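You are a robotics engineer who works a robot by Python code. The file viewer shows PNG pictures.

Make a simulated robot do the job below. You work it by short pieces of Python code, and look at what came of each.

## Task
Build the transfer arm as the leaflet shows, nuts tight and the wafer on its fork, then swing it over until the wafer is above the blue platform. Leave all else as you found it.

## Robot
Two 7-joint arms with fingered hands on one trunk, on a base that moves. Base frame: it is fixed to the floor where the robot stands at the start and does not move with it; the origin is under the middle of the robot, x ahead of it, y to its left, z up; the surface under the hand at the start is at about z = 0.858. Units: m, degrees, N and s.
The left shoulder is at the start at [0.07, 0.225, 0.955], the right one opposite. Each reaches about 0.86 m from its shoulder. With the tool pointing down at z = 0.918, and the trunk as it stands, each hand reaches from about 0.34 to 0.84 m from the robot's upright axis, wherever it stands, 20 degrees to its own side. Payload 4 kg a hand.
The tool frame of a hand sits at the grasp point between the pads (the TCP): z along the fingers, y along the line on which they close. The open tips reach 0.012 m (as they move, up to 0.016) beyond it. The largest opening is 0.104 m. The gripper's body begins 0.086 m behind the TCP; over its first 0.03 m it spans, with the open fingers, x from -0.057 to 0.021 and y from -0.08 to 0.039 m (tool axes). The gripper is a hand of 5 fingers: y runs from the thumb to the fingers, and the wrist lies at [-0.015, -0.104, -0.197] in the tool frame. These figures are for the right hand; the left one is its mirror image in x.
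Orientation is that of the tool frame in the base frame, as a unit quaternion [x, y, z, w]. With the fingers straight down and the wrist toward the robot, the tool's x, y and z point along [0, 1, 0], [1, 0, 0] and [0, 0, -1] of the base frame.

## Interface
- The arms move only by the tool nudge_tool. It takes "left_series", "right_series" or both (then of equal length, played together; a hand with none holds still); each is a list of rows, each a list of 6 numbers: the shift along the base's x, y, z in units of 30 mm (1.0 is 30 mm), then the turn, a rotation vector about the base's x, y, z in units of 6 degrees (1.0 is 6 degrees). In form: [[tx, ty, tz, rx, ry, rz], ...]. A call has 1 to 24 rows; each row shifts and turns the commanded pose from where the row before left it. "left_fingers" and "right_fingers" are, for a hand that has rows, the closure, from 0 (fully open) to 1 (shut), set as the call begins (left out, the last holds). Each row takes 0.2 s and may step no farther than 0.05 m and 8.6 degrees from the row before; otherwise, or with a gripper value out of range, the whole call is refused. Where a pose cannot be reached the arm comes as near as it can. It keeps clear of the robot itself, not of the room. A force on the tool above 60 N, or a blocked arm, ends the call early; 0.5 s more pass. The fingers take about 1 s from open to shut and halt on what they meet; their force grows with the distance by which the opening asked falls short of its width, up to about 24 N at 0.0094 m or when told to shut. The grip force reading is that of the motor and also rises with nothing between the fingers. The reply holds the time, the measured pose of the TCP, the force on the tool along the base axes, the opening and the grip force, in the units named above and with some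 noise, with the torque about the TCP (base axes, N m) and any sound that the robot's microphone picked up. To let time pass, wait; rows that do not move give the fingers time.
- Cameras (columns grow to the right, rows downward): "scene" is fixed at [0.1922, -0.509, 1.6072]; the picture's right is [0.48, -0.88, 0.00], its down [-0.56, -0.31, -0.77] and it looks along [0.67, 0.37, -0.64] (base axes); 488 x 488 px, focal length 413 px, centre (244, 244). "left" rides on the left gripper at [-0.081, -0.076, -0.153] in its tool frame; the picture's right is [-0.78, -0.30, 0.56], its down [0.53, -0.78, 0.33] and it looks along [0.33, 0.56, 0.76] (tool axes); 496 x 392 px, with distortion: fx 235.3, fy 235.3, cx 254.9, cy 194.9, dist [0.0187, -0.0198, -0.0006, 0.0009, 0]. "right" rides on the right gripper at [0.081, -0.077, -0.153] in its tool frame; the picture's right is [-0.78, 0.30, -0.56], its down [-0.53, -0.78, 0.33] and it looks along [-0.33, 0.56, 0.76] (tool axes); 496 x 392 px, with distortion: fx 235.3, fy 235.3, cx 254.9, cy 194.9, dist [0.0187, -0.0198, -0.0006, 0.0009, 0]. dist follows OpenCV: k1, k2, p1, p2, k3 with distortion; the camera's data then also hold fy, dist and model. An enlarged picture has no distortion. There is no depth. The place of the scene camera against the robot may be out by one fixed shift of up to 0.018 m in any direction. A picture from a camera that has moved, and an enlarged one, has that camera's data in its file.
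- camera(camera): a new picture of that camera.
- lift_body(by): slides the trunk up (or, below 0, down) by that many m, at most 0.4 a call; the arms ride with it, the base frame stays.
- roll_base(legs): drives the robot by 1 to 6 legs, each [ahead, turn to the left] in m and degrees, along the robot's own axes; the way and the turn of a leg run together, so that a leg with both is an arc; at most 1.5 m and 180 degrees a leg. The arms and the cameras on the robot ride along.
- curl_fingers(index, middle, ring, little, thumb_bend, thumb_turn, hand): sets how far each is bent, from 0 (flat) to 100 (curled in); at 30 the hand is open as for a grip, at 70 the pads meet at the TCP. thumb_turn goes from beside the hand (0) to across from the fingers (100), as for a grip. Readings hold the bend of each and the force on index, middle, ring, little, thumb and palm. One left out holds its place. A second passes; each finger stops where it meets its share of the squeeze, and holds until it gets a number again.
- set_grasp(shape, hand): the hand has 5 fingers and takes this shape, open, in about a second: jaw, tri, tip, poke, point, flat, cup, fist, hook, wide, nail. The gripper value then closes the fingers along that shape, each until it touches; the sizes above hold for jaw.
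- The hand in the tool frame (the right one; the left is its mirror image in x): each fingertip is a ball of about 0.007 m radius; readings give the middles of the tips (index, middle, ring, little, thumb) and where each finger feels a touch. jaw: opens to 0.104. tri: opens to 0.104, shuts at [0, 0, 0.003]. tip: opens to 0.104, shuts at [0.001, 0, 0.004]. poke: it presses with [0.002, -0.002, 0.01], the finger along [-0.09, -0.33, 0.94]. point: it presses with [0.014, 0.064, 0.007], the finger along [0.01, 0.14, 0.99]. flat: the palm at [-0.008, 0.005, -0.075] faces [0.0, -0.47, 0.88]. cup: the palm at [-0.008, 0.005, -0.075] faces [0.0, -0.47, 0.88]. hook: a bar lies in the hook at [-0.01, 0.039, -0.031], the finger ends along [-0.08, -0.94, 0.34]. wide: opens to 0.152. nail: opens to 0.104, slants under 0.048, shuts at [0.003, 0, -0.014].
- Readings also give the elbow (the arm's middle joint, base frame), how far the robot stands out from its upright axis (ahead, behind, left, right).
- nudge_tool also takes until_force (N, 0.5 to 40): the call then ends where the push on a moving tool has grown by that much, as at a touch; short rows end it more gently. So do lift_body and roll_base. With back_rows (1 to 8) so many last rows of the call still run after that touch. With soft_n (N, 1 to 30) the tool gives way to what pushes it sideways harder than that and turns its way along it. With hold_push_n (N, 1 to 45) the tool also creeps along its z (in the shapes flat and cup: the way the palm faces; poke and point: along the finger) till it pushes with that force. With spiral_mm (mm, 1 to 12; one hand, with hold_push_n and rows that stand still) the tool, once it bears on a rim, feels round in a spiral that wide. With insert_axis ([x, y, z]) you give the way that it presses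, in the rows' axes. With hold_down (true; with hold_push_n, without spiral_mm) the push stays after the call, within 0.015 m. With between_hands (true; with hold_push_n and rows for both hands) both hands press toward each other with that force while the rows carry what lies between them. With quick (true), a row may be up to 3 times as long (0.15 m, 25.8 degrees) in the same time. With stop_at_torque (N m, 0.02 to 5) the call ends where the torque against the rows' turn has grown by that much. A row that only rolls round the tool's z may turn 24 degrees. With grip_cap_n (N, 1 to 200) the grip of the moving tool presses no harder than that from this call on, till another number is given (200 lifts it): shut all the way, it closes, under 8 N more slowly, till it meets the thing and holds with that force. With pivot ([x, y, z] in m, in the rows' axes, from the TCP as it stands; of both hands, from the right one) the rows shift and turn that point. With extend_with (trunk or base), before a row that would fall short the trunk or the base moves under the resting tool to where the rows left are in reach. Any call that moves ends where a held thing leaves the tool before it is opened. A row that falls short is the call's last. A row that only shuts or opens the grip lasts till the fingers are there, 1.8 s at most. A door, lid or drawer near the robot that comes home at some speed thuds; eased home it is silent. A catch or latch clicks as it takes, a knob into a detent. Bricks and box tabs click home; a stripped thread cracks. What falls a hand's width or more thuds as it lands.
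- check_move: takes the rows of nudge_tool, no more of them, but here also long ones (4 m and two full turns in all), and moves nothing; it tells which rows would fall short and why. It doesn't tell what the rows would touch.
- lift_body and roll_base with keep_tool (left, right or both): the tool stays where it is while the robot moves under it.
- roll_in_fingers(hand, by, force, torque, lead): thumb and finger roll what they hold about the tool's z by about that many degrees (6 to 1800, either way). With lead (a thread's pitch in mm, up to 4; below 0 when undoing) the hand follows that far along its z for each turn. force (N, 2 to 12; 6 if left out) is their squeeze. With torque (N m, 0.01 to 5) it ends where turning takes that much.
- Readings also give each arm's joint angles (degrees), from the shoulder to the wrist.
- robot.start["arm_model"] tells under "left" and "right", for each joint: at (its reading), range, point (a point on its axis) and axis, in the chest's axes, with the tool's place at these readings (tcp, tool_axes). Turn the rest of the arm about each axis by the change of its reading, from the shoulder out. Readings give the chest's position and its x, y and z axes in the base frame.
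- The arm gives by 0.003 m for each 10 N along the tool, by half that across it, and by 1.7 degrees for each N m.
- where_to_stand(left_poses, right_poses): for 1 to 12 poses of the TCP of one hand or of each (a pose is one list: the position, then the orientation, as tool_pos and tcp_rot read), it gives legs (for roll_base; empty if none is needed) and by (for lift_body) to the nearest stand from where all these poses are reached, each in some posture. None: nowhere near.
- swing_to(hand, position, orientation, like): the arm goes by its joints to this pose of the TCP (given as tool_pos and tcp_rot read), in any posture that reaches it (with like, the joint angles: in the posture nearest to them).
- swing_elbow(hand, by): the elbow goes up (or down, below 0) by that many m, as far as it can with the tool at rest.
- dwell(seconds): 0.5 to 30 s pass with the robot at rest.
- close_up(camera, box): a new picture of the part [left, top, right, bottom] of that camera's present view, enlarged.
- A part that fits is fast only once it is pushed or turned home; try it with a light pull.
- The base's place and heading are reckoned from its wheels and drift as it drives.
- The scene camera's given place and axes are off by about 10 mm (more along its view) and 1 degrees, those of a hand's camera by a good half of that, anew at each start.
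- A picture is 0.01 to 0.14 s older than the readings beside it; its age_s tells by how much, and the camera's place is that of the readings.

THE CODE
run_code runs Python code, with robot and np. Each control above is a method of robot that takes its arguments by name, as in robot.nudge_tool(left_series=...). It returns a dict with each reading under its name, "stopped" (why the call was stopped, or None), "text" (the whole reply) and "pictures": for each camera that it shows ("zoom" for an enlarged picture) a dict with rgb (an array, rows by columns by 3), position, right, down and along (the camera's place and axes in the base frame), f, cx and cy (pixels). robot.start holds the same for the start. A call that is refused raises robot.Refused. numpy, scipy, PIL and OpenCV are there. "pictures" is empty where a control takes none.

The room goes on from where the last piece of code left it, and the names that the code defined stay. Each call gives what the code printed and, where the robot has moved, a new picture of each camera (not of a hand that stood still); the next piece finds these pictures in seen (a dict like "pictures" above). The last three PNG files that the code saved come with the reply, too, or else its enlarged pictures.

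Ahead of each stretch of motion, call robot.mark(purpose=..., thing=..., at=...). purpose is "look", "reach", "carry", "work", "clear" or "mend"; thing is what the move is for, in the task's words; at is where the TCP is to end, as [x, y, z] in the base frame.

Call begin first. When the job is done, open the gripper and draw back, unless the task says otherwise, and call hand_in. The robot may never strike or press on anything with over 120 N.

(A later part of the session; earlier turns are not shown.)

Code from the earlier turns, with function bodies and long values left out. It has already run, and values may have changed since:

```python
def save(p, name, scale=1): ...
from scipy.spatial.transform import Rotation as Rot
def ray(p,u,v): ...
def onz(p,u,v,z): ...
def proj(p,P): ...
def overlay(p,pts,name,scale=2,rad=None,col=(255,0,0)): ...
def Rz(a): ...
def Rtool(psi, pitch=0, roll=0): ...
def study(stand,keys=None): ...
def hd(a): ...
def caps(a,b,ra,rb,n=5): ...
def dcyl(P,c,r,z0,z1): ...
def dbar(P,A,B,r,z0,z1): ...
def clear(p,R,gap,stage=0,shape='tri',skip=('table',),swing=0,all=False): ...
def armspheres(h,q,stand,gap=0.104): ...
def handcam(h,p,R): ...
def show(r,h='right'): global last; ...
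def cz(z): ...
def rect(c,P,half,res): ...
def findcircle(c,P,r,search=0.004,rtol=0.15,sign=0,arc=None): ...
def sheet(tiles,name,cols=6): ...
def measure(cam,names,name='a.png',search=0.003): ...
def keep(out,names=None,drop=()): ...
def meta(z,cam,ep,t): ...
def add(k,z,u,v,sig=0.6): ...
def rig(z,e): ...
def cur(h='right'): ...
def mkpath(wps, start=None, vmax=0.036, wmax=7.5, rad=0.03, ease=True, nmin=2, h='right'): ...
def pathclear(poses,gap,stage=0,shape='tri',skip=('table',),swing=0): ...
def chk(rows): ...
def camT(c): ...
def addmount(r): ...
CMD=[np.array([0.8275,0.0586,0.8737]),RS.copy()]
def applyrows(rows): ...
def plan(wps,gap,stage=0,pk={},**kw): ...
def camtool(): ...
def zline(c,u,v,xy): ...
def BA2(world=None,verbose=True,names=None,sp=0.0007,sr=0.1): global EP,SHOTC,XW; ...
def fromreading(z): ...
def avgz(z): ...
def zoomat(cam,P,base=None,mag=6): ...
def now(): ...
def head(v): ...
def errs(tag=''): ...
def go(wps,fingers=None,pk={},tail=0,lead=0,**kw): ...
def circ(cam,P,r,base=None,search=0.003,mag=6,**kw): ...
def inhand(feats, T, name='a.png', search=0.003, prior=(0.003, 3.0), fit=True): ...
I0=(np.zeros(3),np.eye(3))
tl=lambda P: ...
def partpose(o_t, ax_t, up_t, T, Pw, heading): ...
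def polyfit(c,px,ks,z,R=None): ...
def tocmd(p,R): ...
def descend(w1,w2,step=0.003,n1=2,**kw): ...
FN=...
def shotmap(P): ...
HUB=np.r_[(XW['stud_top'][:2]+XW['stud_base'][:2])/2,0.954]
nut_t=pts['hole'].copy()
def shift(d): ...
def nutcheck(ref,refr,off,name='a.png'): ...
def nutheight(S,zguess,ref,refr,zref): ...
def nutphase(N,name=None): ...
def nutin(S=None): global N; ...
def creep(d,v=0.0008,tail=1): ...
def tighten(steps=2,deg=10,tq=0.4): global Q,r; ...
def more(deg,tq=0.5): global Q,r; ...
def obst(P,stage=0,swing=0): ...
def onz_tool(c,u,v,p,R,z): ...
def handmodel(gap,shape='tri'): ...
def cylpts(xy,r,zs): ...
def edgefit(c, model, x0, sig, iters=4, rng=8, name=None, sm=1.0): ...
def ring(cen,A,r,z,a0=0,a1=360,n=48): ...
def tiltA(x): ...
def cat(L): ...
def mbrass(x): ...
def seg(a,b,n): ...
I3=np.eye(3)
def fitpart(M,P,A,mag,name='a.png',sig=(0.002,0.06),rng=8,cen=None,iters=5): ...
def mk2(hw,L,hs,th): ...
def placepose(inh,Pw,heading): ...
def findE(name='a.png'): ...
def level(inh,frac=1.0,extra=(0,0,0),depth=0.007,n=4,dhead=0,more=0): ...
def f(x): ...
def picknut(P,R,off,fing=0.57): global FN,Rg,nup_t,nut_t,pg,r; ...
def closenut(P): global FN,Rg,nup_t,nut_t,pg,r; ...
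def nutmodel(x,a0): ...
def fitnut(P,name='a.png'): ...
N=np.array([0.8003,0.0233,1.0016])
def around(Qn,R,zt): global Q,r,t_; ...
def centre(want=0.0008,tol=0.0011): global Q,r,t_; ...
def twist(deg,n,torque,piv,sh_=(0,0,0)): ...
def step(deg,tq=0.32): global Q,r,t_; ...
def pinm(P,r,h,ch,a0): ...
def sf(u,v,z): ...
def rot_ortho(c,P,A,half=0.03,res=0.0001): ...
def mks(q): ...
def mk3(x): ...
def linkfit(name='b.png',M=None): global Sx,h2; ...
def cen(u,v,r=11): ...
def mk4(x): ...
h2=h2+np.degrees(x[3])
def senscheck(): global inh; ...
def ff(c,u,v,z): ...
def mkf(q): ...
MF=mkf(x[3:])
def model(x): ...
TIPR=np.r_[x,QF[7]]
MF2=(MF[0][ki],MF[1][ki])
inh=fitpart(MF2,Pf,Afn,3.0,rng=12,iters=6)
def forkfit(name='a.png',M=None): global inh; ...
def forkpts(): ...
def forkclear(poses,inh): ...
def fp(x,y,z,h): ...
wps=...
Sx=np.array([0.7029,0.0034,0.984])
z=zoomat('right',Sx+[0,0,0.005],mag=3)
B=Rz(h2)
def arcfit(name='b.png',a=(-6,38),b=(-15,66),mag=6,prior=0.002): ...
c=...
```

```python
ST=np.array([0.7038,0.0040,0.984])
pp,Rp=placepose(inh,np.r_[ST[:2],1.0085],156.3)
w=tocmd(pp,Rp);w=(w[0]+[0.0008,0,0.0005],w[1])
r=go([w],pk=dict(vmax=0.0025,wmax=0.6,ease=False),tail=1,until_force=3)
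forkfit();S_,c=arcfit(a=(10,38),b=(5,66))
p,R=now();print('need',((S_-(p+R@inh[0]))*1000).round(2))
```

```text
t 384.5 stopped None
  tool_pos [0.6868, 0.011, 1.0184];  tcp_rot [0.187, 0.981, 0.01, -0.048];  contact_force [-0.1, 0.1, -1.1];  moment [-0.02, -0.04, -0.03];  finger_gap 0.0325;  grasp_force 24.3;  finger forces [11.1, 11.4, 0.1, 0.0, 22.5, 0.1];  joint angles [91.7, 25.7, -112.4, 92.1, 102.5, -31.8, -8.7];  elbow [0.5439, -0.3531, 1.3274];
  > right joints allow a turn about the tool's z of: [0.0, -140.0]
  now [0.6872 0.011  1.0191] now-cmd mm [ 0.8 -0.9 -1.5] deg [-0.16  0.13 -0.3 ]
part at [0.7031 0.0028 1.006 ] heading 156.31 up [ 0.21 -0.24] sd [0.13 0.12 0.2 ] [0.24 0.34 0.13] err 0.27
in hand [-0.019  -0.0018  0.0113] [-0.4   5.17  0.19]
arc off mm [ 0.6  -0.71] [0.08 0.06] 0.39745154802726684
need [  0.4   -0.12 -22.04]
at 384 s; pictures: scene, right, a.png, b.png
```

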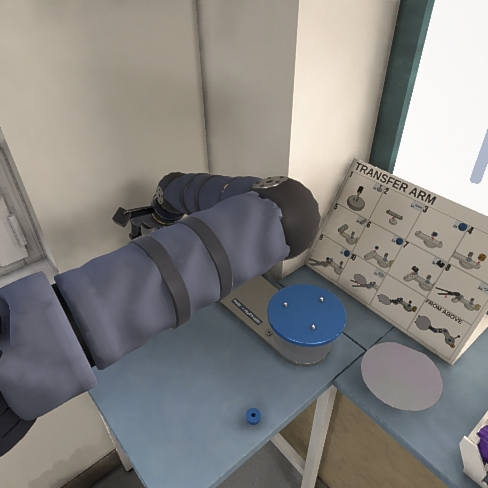

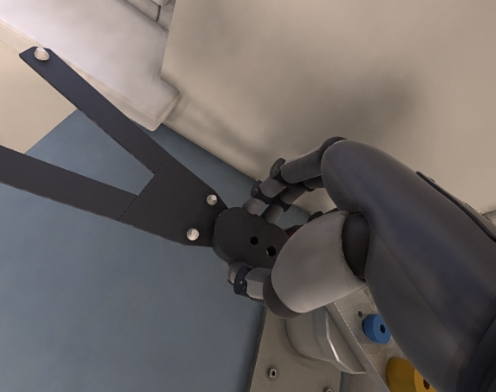

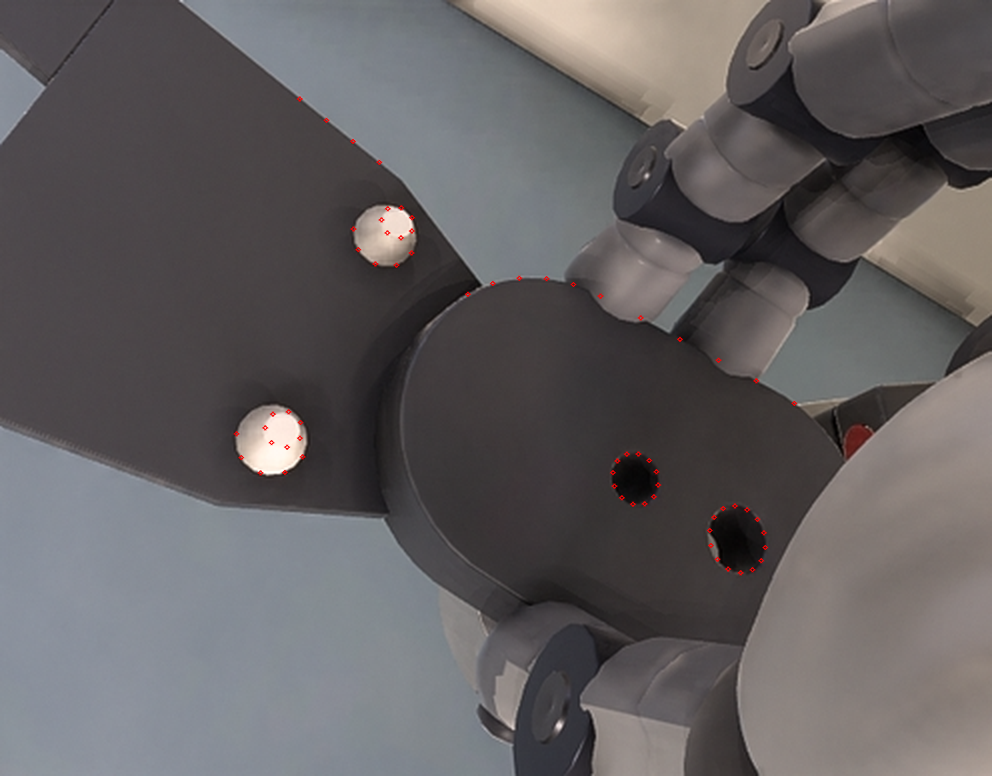

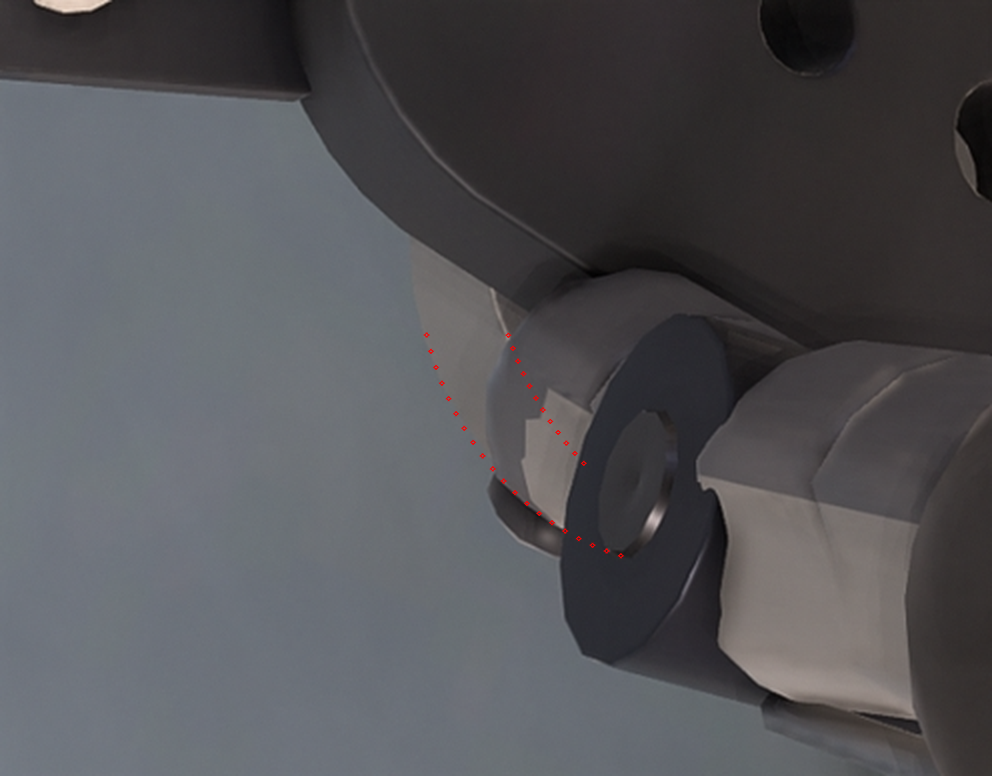

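```python
S_,c=arcfit(a=(-2,8),b=(-12,29))
print('need',((S_-(p+R@inh[0]))*1000).round(2))
for nm,P,rr,sg in [('hubnut',np.r_[HUB[:2],0.9876],0.00425,1),('brass',np.array([0.886,-0.1095,0.9995]),0.005,1)]:
    Q,r_,vis,_,_=circ('right',P,rr,sign=sg,rtol=0.25);print(nm,Q,r_,((Q-P)*1000).round(1))
```

```text
arc off mm [0.04 0.51] [0.08 0.2 ] 0.14473564336641714
need [ -0.16   1.1  -22.04]
hubnut [ 0.8531 -0.0603  0.9876] 0.004197025711367575 [-1.5 -0.   0. ]
brass [ 0.8856 -0.1097  0.9995] 0.005057385969889622 [-0.4 -0.2  0. ]
at 384 s; pictures: b.png
```

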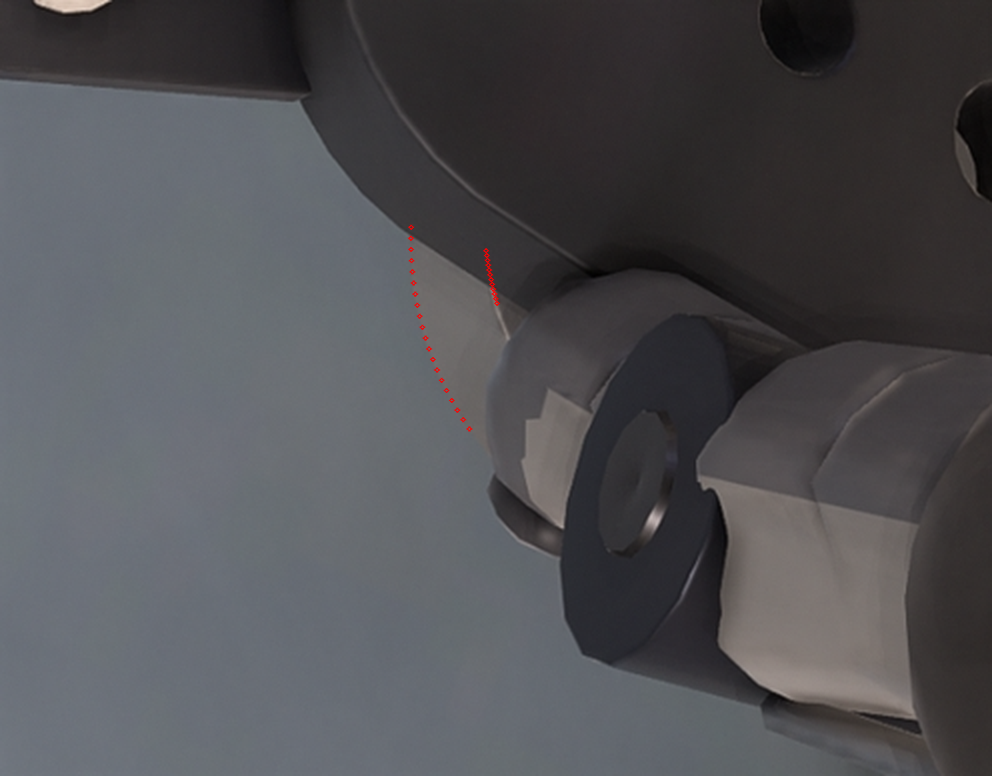

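```python
w1=shift([0.0002,0.0006,0]);w2=(w1[0]+[0,0,-0.027],w1[1])
r=descend(w1,w2,step=0.0018,n1=2,until_force=4)
forkfit()
```

```text
t 388.7 stopped stopped in row 18 (right hand): the force on the tool changed by as much as was asked; the commanded pose now lies on the row's line, as far along as the tool got
  tool_pos [0.6872, 0.0139, 0.9941];  tcp_rot [0.187, 0.981, 0.01, -0.048];  contact_force [1.1, -0.5, -0.2];  moment [-0.02, -0.09, 0.03];  finger_gap 0.0324;  grasp_force 24.0;  finger forces [11.3, 11.8, 0.0, 0.0, 22.8, 0.0];  joint angles [89.0, 24.4, -113.6, 90.1, 101.3, -29.6, -9.4];  elbow [0.5474, -0.3451, 1.3177];
  > right joints allow a turn about the tool's z of: [0.0, -120.0]
  > stopped in row 18 (right hand): the force on the tool changed by as much as was asked; the commanded pose now lies on the row's line, as far along as the tool got
  now [0.6874 0.0137 0.9946] now-cmd mm [0. 0. 0.] deg [0. 0. 0.]
part at [0.7038 0.0053 0.9819] heading 156.48 up [-1.37 -0.18] sd [0.13 0.12 0.21] [0.26 0.36 0.13] err 0.32
in hand [-0.0195 -0.0018  0.0108] [-0.93  6.61  0.33]
at 389 s; pictures: scene, right, a.png
```

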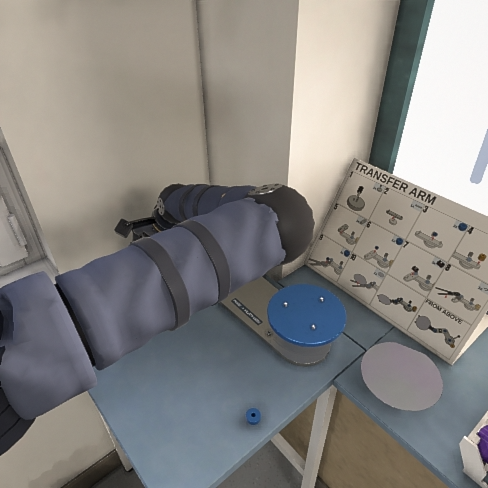

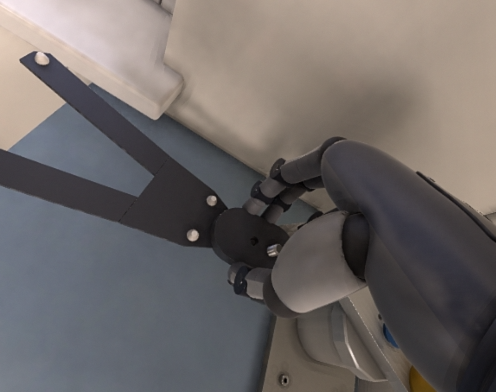

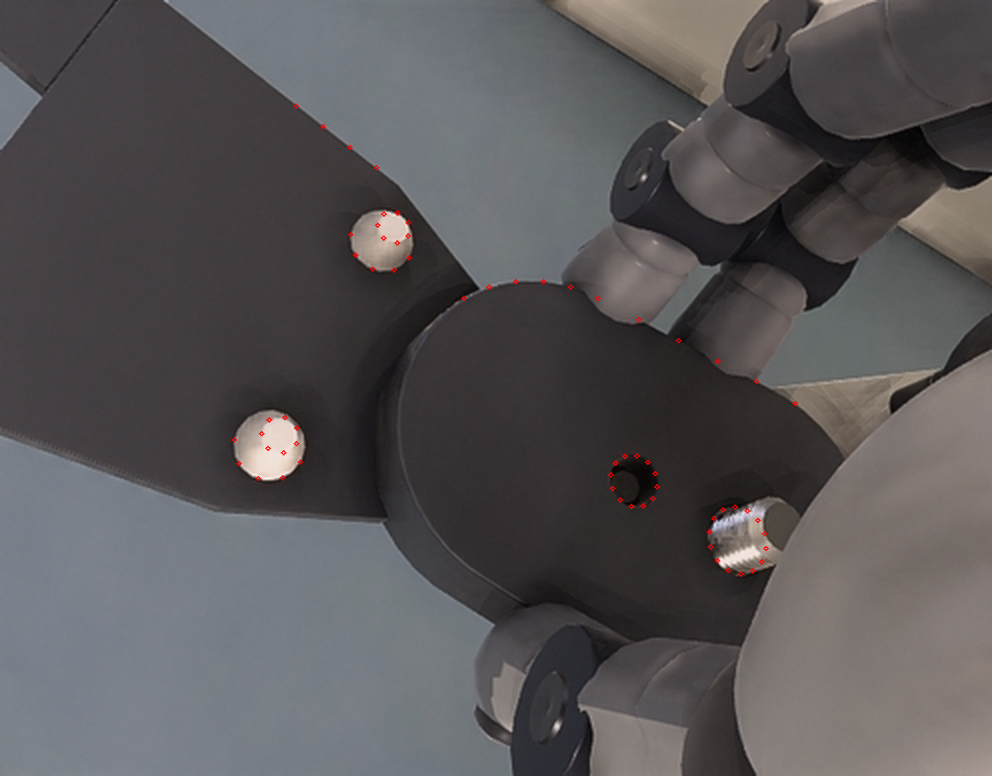

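```python
robot.mark(purpose='clear',thing='fork',at=(CMD[0]+[0,0,0.045]).round(4).tolist())
r=robot.nudge_tool(right_series=[[0]*6]*3,right_fingers=0.40);show(r)
ki=~(np.hypot(MF2[0][:,0],MF2[0][:,1])<0.006);MF3=(MF2[0][ki],MF2[1][ki])
forkfit(M=MF3)
p,R=now();PF=p+R@inh[0];AF=R@inh[1]
def tipz(P,A,t=TIPR,name='b.png'):
    zt=zoomat('right',P+A@t,mag=6);ct=cz(zt)
    Q,_,_=findcircle(ct,P+A@t,0.0021,0.012,sign=-1,rtol=0.1);o,d=ray(ct,*proj(ct,Q));overlay(ct,[Q,P+A@t],name,rad=0.0021)
    L=np.linalg.norm(t);s=np.linspace(0.05,0.4,7000);X=o+s[:,None]*d;k=np.argmin(abs(np.linalg.norm(X-P,axis=1)-L));return X[k]
print(tipz(PF,AF),PF+AF@TIPR)
```

```text
t 390.6 stopped None
  tool_pos [0.6856, 0.0141, 0.9947];  tcp_rot [0.187, 0.981, 0.011, -0.049];  contact_force [-0.6, 0.1, -0.6];  moment [0.0, 0.02, 0.03];  finger_gap 0.0624;  grasp_force 0.0;  finger forces [0.0, 0.0, 0.0, 0.1, 0.0, 0.0];  joint angles [89.0, 24.4, -113.5, 90.2, 101.3, -29.6, -9.4];  elbow [0.5451, -0.3451, 1.3143];
  > right joints allow a turn about the tool's z of: [0.0, -120.0]
part at [0.7047 0.0046 0.9829] heading 156.40 up [-2.92  1.52] sd [0.13 0.15 0.29] [0.24 0.34 0.14] err 0.23
in hand [-0.0211 -0.0017  0.0099] [-0.05  8.87  0.22]
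[0.534  0.1242 0.9806] [0.5342 0.1245 0.9801]
at 391 s; pictures: scene, right, a.png, b.png
```

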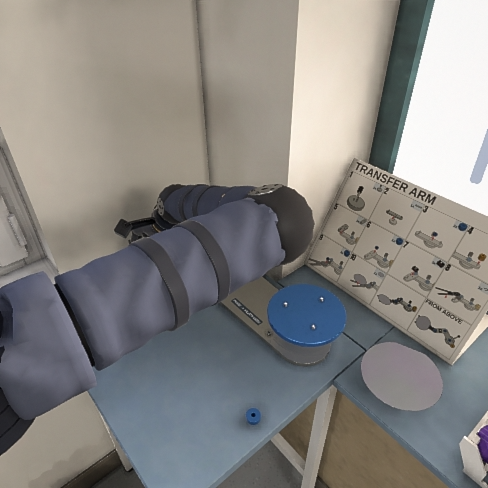

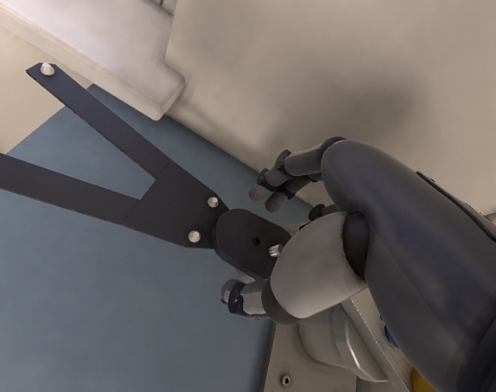

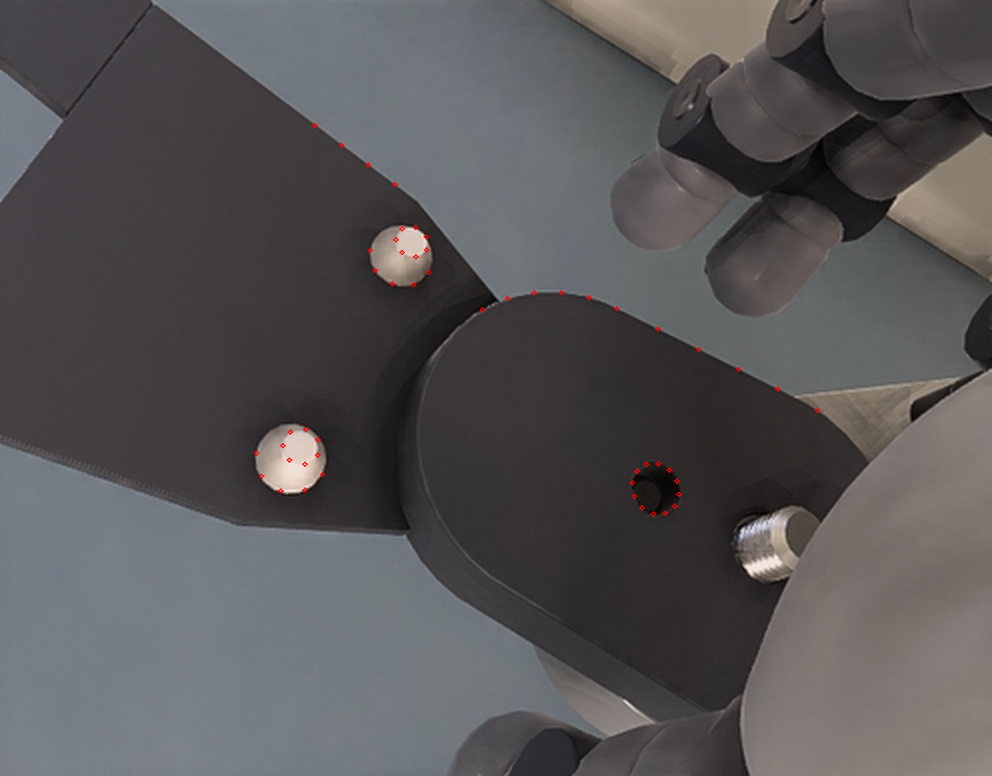

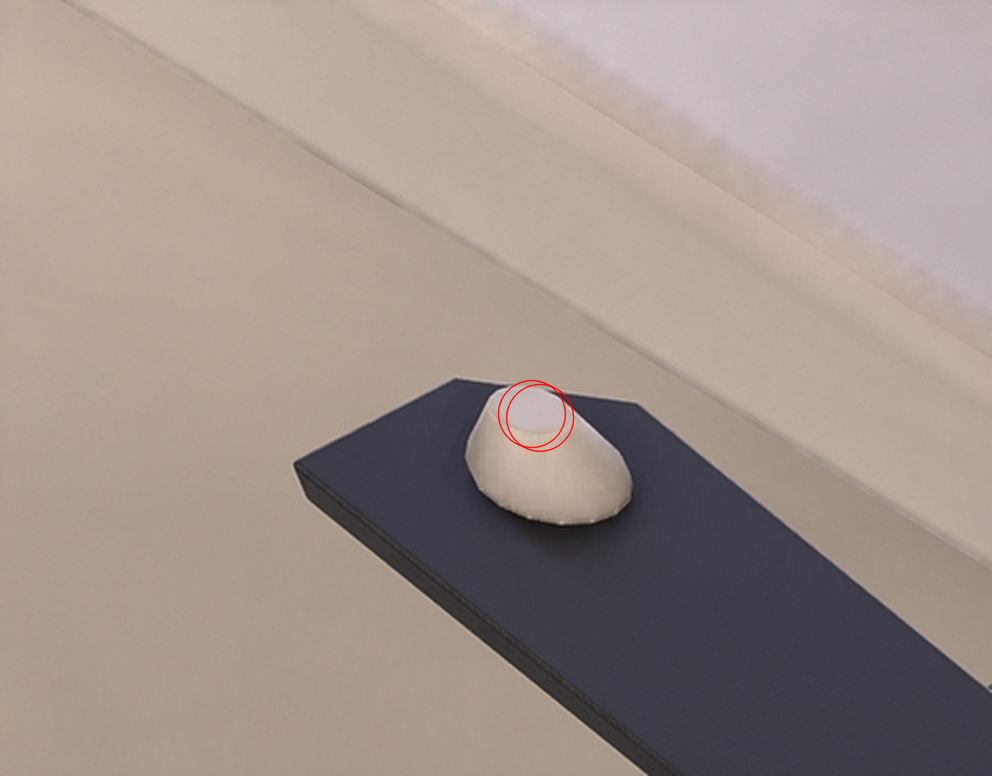

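```python
NC=np.array([0.5407,-0.3248,0.876]);ST=np.array([0.7040,0.0045,0.984])
p0=CMD[0].copy()
def rowsof(wps,start):
    rows=[];pp,RR=start
    for p,R in wps:
        rows.append(np.r_[(p-pp)/0.03,np.degrees(Rot.from_matrix(R@RR.T).as_rotvec())/6].round(5).tolist());pp,RR=p,R
    return rows
for psn,ps0 in [(68,105),(68,85),(40,-5),(40,68)]:
    wps=[(p0+[0,0,0.04],CMD[1]),(np.r_[NC[:2],0.96],Rtool(psn)),(np.r_[NC[:2],0.874],Rtool(psn)),(np.r_[NC[:2],0.95],Rtool(psn)),(np.r_[ST[:2],1.06],Rtool(ps0)),(np.r_[ST[:2],1.011],Rtool(ps0))]+[(np.r_[ST[:2],1.011],Rtool(ps0-a)) for a in (15,30,45,60)]
    print(psn,ps0,chk(rowsof(wps,tuple(CMD))).split('right fingertips')[0])
    print([ (a,clear(np.r_[ST[:2],1.011],Rtool(ps0-a),0.044,6,all=True)) for a in (0,25,50)])
print(I0, N)
```

```text
68 105 every row is in reach

[(0, {'link2': 0.012, 'sensor': 0.029}), (25, {'link2': 0.012, 'sensor': 0.016}), (50, {'link2': 0.013, 'sensor': 0.004})]
68 85 every row is in reach

[(0, {'link2': 0.012, 'sensor': 0.019}), (25, {'link2': 0.012, 'sensor': 0.006}), (50, {'link2': 0.014, 'nut2': 0.039, 'sensor': -0.003})]
40 -5 every row is in reach

[(0, {'link2': 0.016, 'sensor': -0.004}), (25, {'link2': 0.016, 'sensor': 0.0}), (50, {'wall': 0.036, 'link2': 0.015, 'sensor': 0.012})]
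40 68 every row is in reach

[(0, {'link2': 0.012, 'sensor': 0.01}), (25, {'link2': 0.013, 'sensor': -0.001}), (50, {'link2': 0.015, 'nut2': 0.038, 'sensor': -0.003})]
(array([0., 0., 0.]), array([[1., 0., 0.],
       [0., 1., 0.],
       [0., 0., 1.]])) [0.8003 0.0233 1.0016]
at 391 s; pictures: scene
```

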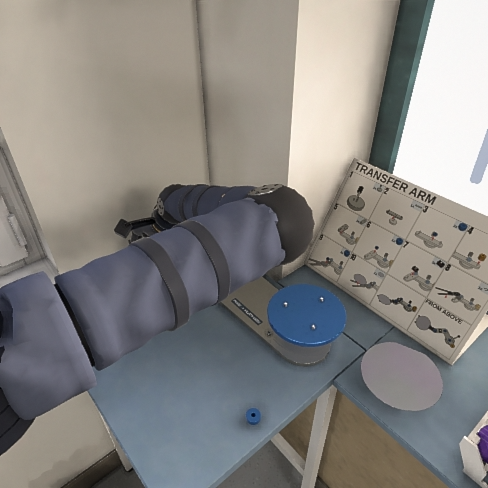

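```python
Rn68=Rtool(66)
r=go([(p0+[0,0,0.04],CMD[1]),(np.r_[0.66,-0.06,1.06],Rn68)],pk=dict(vmax=0.03))
robot.mark(purpose='reach',thing='nut',at=[0.5407,-0.3248,0.874])
r=robot.set_grasp(shape='tip',hand='right');show(r)
wps=[(np.r_[0.58,-0.25,1.02],Rn68),(np.r_[NC[:2],0.94],Rn68),(np.r_[NC[:2],0.898],Rn68)]
plan(wps,0.06,6,shape='tip')
r=go(wps,fingers=0.57,tail=1)
Q,rr,vis,_,z=circ('right',NC,0.00425,sign=1,search=0.005);print(Q,rr);overlay(cz(z),[Q],'a.png',rad=rr)
```

```text
t 392.2 stopped None
  tool_pos [0.6583, -0.0602, 1.0609];  tcp_rot [0.208, 0.978, 0.001, 0.0];  contact_force [-0.2, 0.5, 0.7];  moment [-0.01, 0.02, -0.01];  finger_gap 0.0624;  grasp_force 0.0;  finger forces [0.0, 0.1, 0.1, 0.1, 0.0, 0.1];  joint angles [102.5, 39.1, -117.6, 109.9, 90.8, -31.3, 2.9];  elbow [0.5002, -0.4227, 1.3693];
  > right joints allow a turn about the tool's z of: [0.0, -170.0]
  now [ 0.6585 -0.0602  1.0609] now-cmd mm [-1.5 -0.2  0.9] deg [ 0.02 -0.1   0.04]
t 393.1 stopped None
  tool_pos [0.6581, -0.06, 1.0607];  tcp_rot [0.206, 0.979, 0.0, 0.0];  contact_force [0.0, 0.3, -0.1];  moment [-0.02, 0.0, -0.01];  finger_gap 0.097;  grasp_force 0.1;  finger forces [0.1, 0.0, 0.0, 0.0, 0.0, 0.0];  joint angles [102.4, 39.0, -117.6, 109.8, 90.9, -31.3, 2.8];  elbow [0.5002, -0.4227, 1.3693];
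(0.06, 'link2', 0, 12) every row is in reach
 12
t 397.4 stopped None
  tool_pos [0.5368, -0.3247, 0.8979];  tcp_rot [0.207, 0.978, 0.0, 0.0];  contact_force [-0.3, 0.2, -0.6];  moment [0.03, 0.0, -0.03];  finger_gap 0.0447;  grasp_force 0.1;  finger forces [0.0, 0.1, 0.0, 0.0, 0.0, 0.0];  joint angles [80.5, 79.9, -124.3, 108.7, 118.8, -24.1, -69.9];  elbow [0.3077, -0.5486, 1.299];
  > right joints allow a turn about the tool's z of: [10.0, -180.0]
  now [ 0.5372 -0.3251  0.8981] now-cmd mm [-3.5 -0.3  0.1] deg [-0.02 -0.05  0.13]
[ 0.5401 -0.3247  0.876 ] 0.004249925444537862
at 397 s; pictures: scene, right, a.png
```

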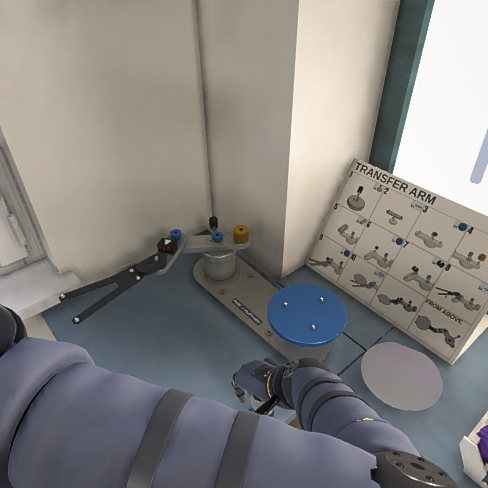

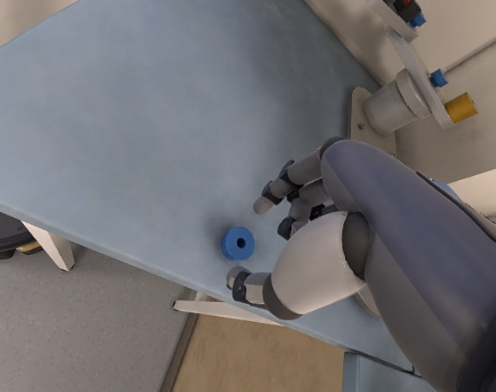

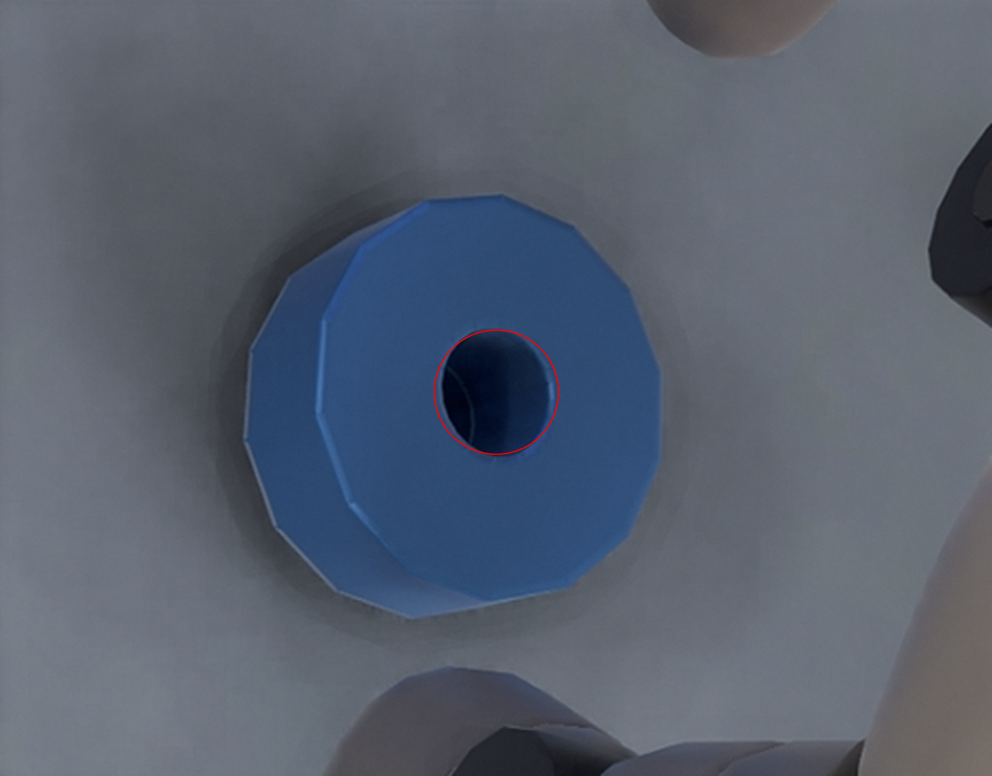

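```python
NC=Q.copy()
ok=picknut(NC,Rn68,[-0.0025,-0.0003,0]);print(ok)
```

```text
t 398.9 stopped None
  tool_pos [0.5389, -0.3254, 0.8741];  tcp_rot [0.207, 0.978, 0.0, -0.001];  contact_force [-0.6, -0.6, 0.1];  moment [-0.01, 0.01, 0.02];  finger_gap 0.0447;  grasp_force 0.0;  finger forces [0.0, 0.0, 0.0, 0.0, 0.0, 0.0];  joint angles [75.4, 76.9, -122.6, 105.1, 123.8, -21.5, -75.5];  elbow [0.3218, -0.5443, 1.2885];
  > right joints allow a turn about the tool's z of: [10.0, -180.0]
  now [ 0.5387 -0.3249  0.875 ] now-cmd mm [-3.9 -0.5  1. ] deg [-0.02  0.08  0.08]
nut in tool [-0.      0.0005 -0.001 ]
t 400.6 stopped None
  tool_pos [0.5389, -0.3254, 0.8744];  tcp_rot [0.207, 0.978, 0.0, 0.0];  contact_force [0.1, -0.3, -0.4];  moment [0.02, 0.0, 0.02];  finger_gap 0.0256;  grasp_force 8.0;  finger forces [7.2, 0.1, 0.1, 0.0, 7.1, 0.0];  joint angles [75.5, 76.9, -122.6, 105.1, 123.7, -21.5, -75.4];  elbow [0.3218, -0.5443, 1.2885];
  > right joints allow a turn about the tool's z of: [10.0, -180.0]
[[0.0015, 0.0185, 0.0049], [-0.0082, -0.0033, -0.0529], [-0.0263, -0.0063, -0.0613], [-0.0362, -0.008, -0.0673], [0.0004, -0.0204, 0.0031]]
  now [ 0.5388 -0.3249  0.8753] now-cmd mm [-3.9 -0.5  1.3] deg [-0.04  0.01  0.09]
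{'hole': array([-0.0001, -0.0004, -0.0007]), 'rim': array([ 0.0002, -0.0007, -0.0007])}
True
at 401 s; pictures: scene, right, a.png
```

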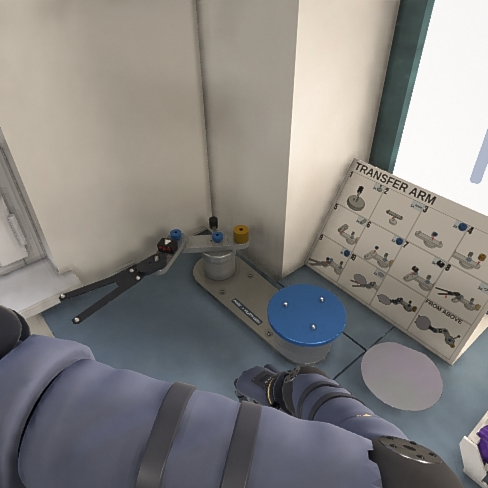

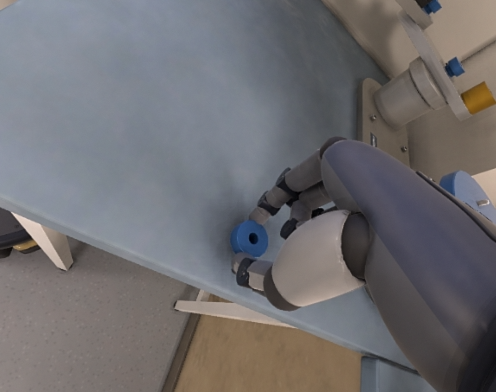

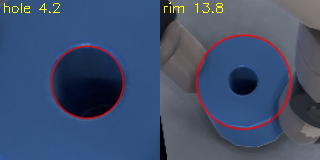

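```python
zW3=zoomat('scene',np.array([0.733,-0.542,0.911]),mag=4.5);save(zW3,'c.png',2)
R100=Rtool(100)
robot.mark(purpose='carry',thing='nut',at=[0.704,0.0045,1.019])
off=np.array([0.002,0,0])
wps=[(CMD[0]+[0,0,0.05],CMD[1]),(np.r_[0.62,-0.17,1.06],Rtool(85)),(np.r_[ST[:2]+[-0.008,-0.02],1.075]+off,R100),(np.r_[ST[:2],1.054]+off,R100)]
plan(wps,0.028,6,shape='tip')
r=go(wps,tail=1)
pts=inhand(FN,I0,fit=False,name='b.png');print(pts)
z=zoomat('right',ST+[-0.01,0.004,0.02],mag=3.2);save(z,'a.png',2)
```

```text
(0.0378, 'link2', 14, 15) every row is in reach
 15
t 404.5 stopped None
  tool_pos [0.7055, 0.0034, 1.0562];  tcp_rot [-0.087, 0.996, 0.003, 0.0];  contact_force [0.1, -0.3, 0.2];  moment [-0.03, 0.04, 0.01];  finger_gap 0.0256;  grasp_force 8.0;  finger forces [7.0, 0.0, 0.0, 0.0, 6.9, 0.1];  joint angles [90.5, 22.5, -103.7, 78.7, 125.2, -52.9, -58.7];  elbow [0.5505, -0.334, 1.3248];
  > right joints allow a turn about the tool's z of: [30.0, -120.0]
  now [0.7052 0.0029 1.0567] now-cmd mm [-0.8 -1.6  2.7] deg [ 0.29 -0.03 -0.01]
{'hole': array([-0.0003, -0.0004, -0.0007]), 'rim': array([-0.0007,  0.0003, -0.0007])}
at 404 s; pictures: scene, right, c.png, b.png, a.png
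```

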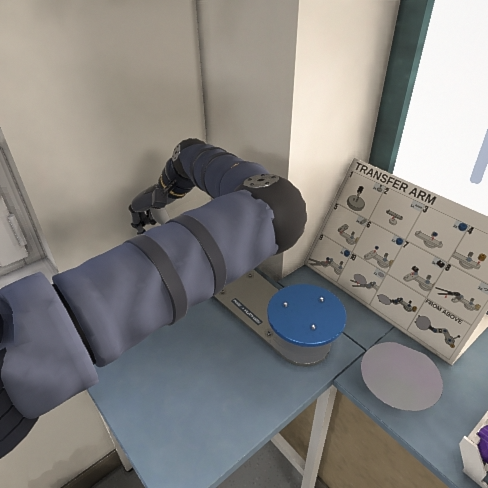

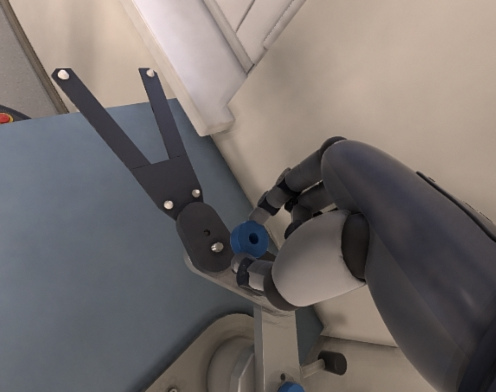

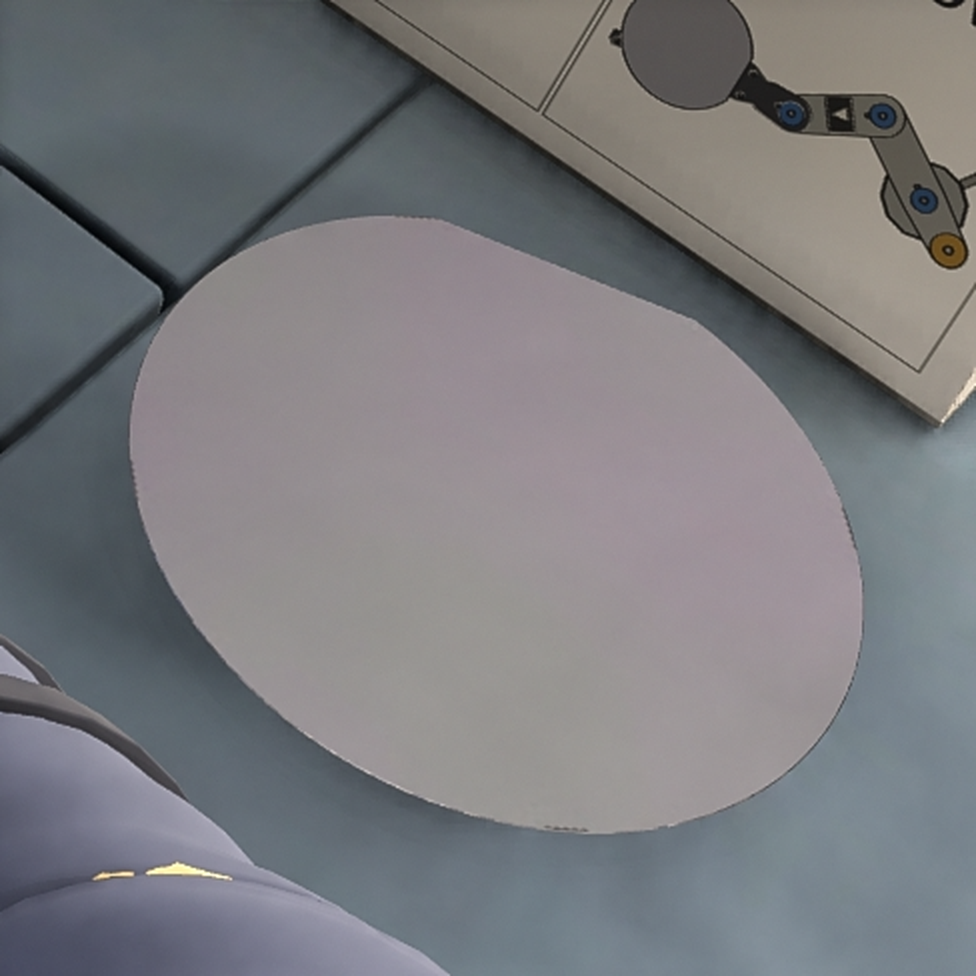

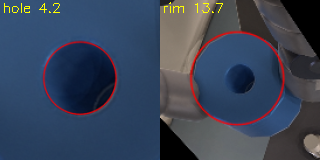

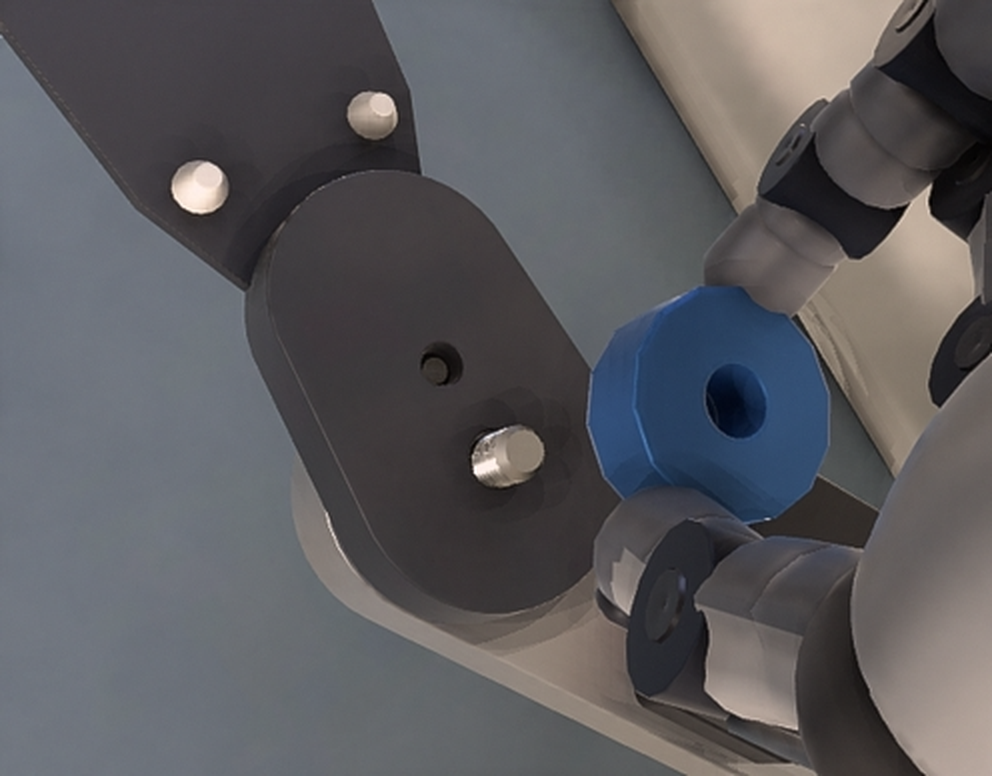

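```python
ki=~(np.hypot(MF[0][:,0],MF[0][:,1])<0.006)&~((MF[0][:,0]<0.002)&(MF[0][:,1]<-0.012));MF4=(MF[0][ki],MF[1][ki])
p,R=now()
i_=fitpart(MF4,PF,AF,3.0,rng=10,iters=6,name='b.png');PF2=p+R@i_[0];AF2=R@i_[1]
print('tips',tipz(PF2,AF2,name=None or 'c.png'),tipz(PF2,AF2,TIPR*[1,-1,1],name='c.png'),PF2+AF2@TIPR,PF2+AF2@(TIPR*[1,-1,1]))
for zz in (1.004,1.005,1.006):
    Q,rr,vis,(o,d),z=circ('right',np.r_[ST[:2],zz],0.0029,sign=-1,rtol=0.1);print(zz,Q,rr)
STray=(o,d)
Pn,An=fitnut(p+R@nut_t);print('nut bottom',Pn-0.0176*An[:,2])
```

```text
part at [0.7033 0.0037 0.9839] heading 156.17 up [-3.34  1.46] sd [0.07 0.18 0.35] [0.25 0.36 0.16] err 0.24
tips [0.5329 0.1236 0.9807] [0.4998 0.048  0.9813] [0.5334 0.1242 0.98  ] [0.4998 0.0482 0.98  ]
1.004 [0.7034 0.0045 1.004 ] 0.003002220134681351
1.005 [0.7031 0.0041 1.005 ] 0.0029781953428679904
1.006 [0.7028 0.0037 1.006 ] 0.002964607333538986
nut top [0.7062 0.0034 1.0561] up [-1.4 -1.1] phase 15.5 sd [0.12 0.16 0.29] err 0.37
nut bottom [0.7066 0.0037 1.0386]
at 404 s; pictures: b.png, c.png, a.png
```

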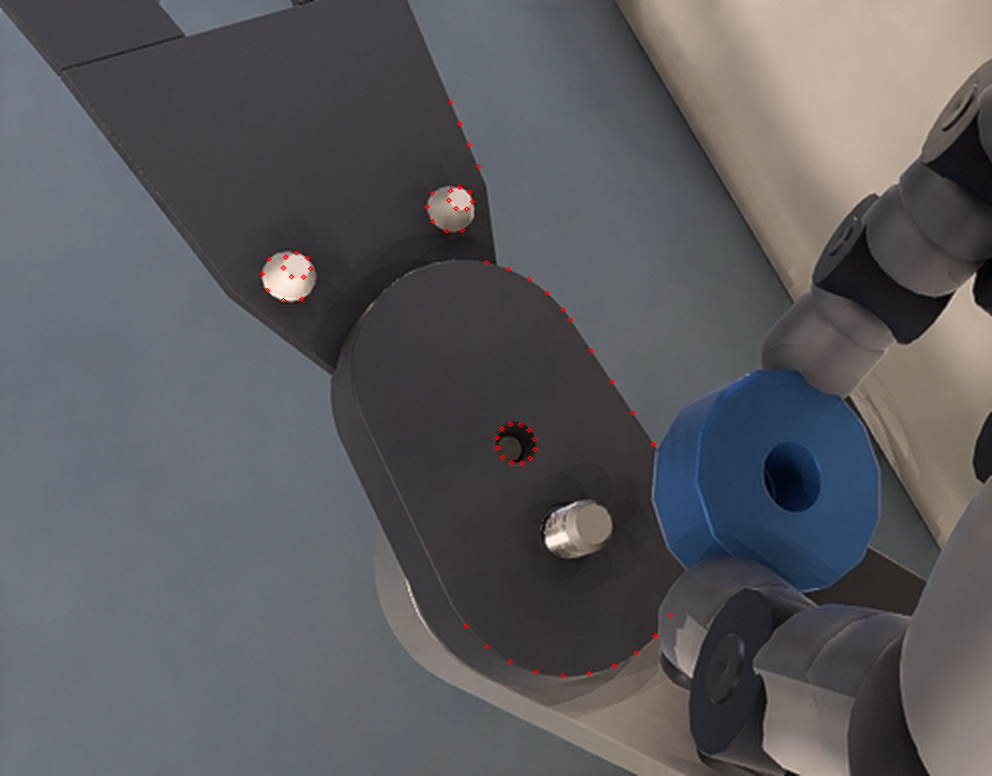

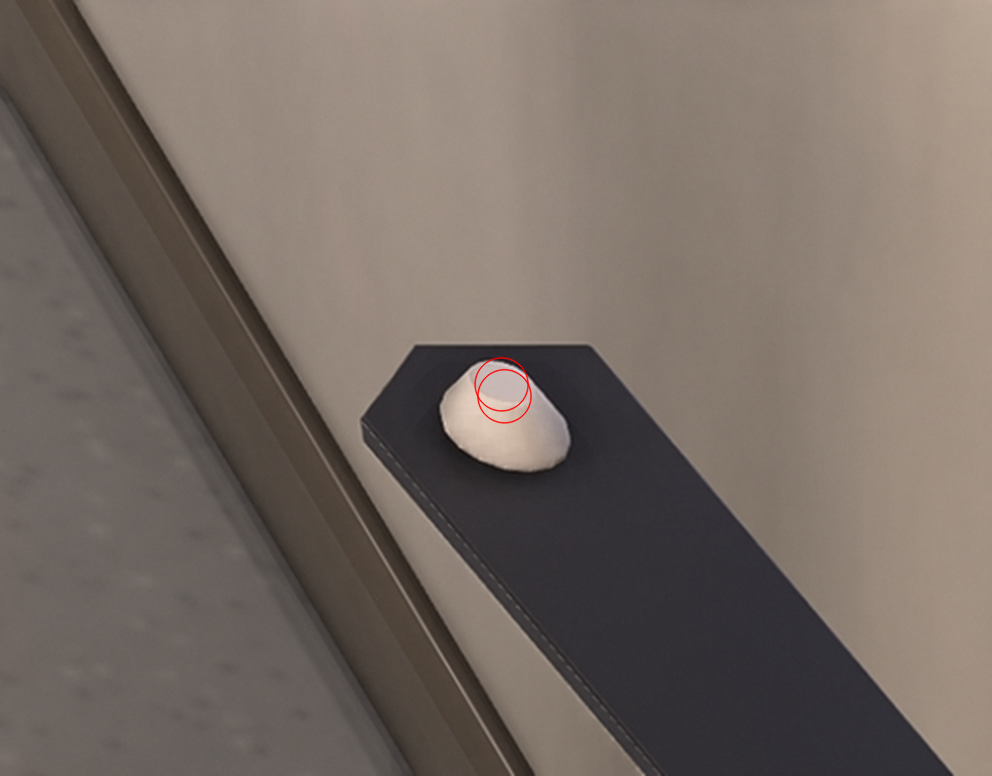

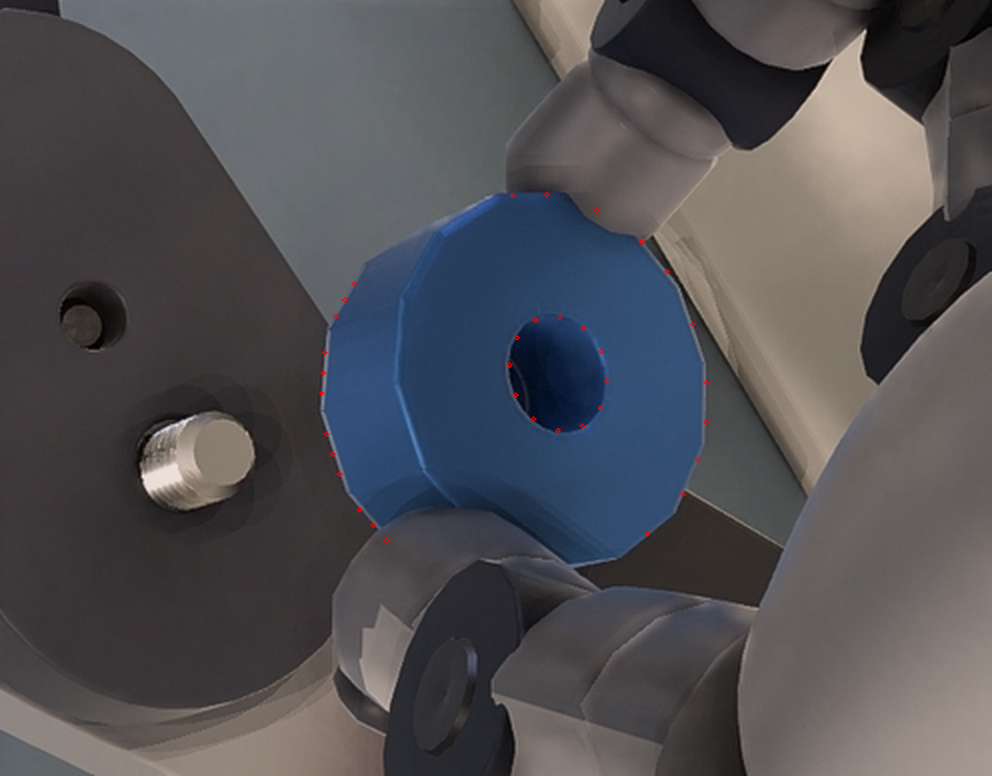

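```python
STT=np.array([0.7030,0.0040,1.0053]);relF=STT-PF2
nb=R.T@(Pn-0.0176*An[:,2]-p);nt=R.T@(Pn-p)
w=shift([-0.0036,-0.0002,-0.0290])
r=go([(w[0]+[0,0,0.012],w[1]),w],pk=dict(vmax=0.008),tail=1,until_force=3)
ki=(MF[0][:,0]>0.012)&~((MF[0][:,0]<0.022)&(MF[0][:,1]<-0.012));MF5=(MF[0][ki],MF[1][ki])
def nutvsstud():
    p,R=now()
    z=zoomat('right',PF2+AF2@[0.035,0,0.01],mag=3.5);c=cz(z)
    x,sd,e=edgefit(c,lambda x:(PF2+np.r_[x,0]+MF5[0]@AF2.T,MF5[1]@AF2.T),[0,0],[.002,.002],iters=6,rng=10,name='b.png');print('fork off',(x*1000).round(2),e)
    Pn,An=fitnut(p+R@nt);B=Pn-0.0176*An[:,2];e=STT+np.r_[x,0]-B;print('nut bottom',B,'need',(e*1000).round(2));return e
e=nutvsstud()
```

```text
t 406.3 stopped None
  tool_pos [0.7035, 0.002, 1.0251];  tcp_rot [-0.087, 0.996, 0.003, 0.001];  contact_force [0.1, -0.1, -1.1];  moment [-0.01, 0.02, -0.02];  finger_gap 0.0256;  grasp_force 8.4;  finger forces [7.0, 0.0, 0.0, 0.1, 7.0, 0.0];  joint angles [87.0, 22.4, -104.0, 78.0, 123.3, -51.0, -60.0];  elbow [0.5484, -0.3358, 1.3036];
  > right joints allow a turn about the tool's z of: [30.0, -120.0]
  now [0.7036 0.0015 1.0257] now-cmd mm [ 1.2 -2.9  0.7] deg [ 0.27 -0.1  -0.04]
fork off [1.19 0.01] 0.2505885113236499
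nut top [0.7045 0.0019 1.0252] up [-1.   0.5] phase 15.1 sd [0.19 0.26 0.45] err 0.41
nut bottom [0.7048 0.0017 1.0076] need [-0.63  2.3  -2.29]
at 406 s; pictures: scene, right, b.png, a.png
```

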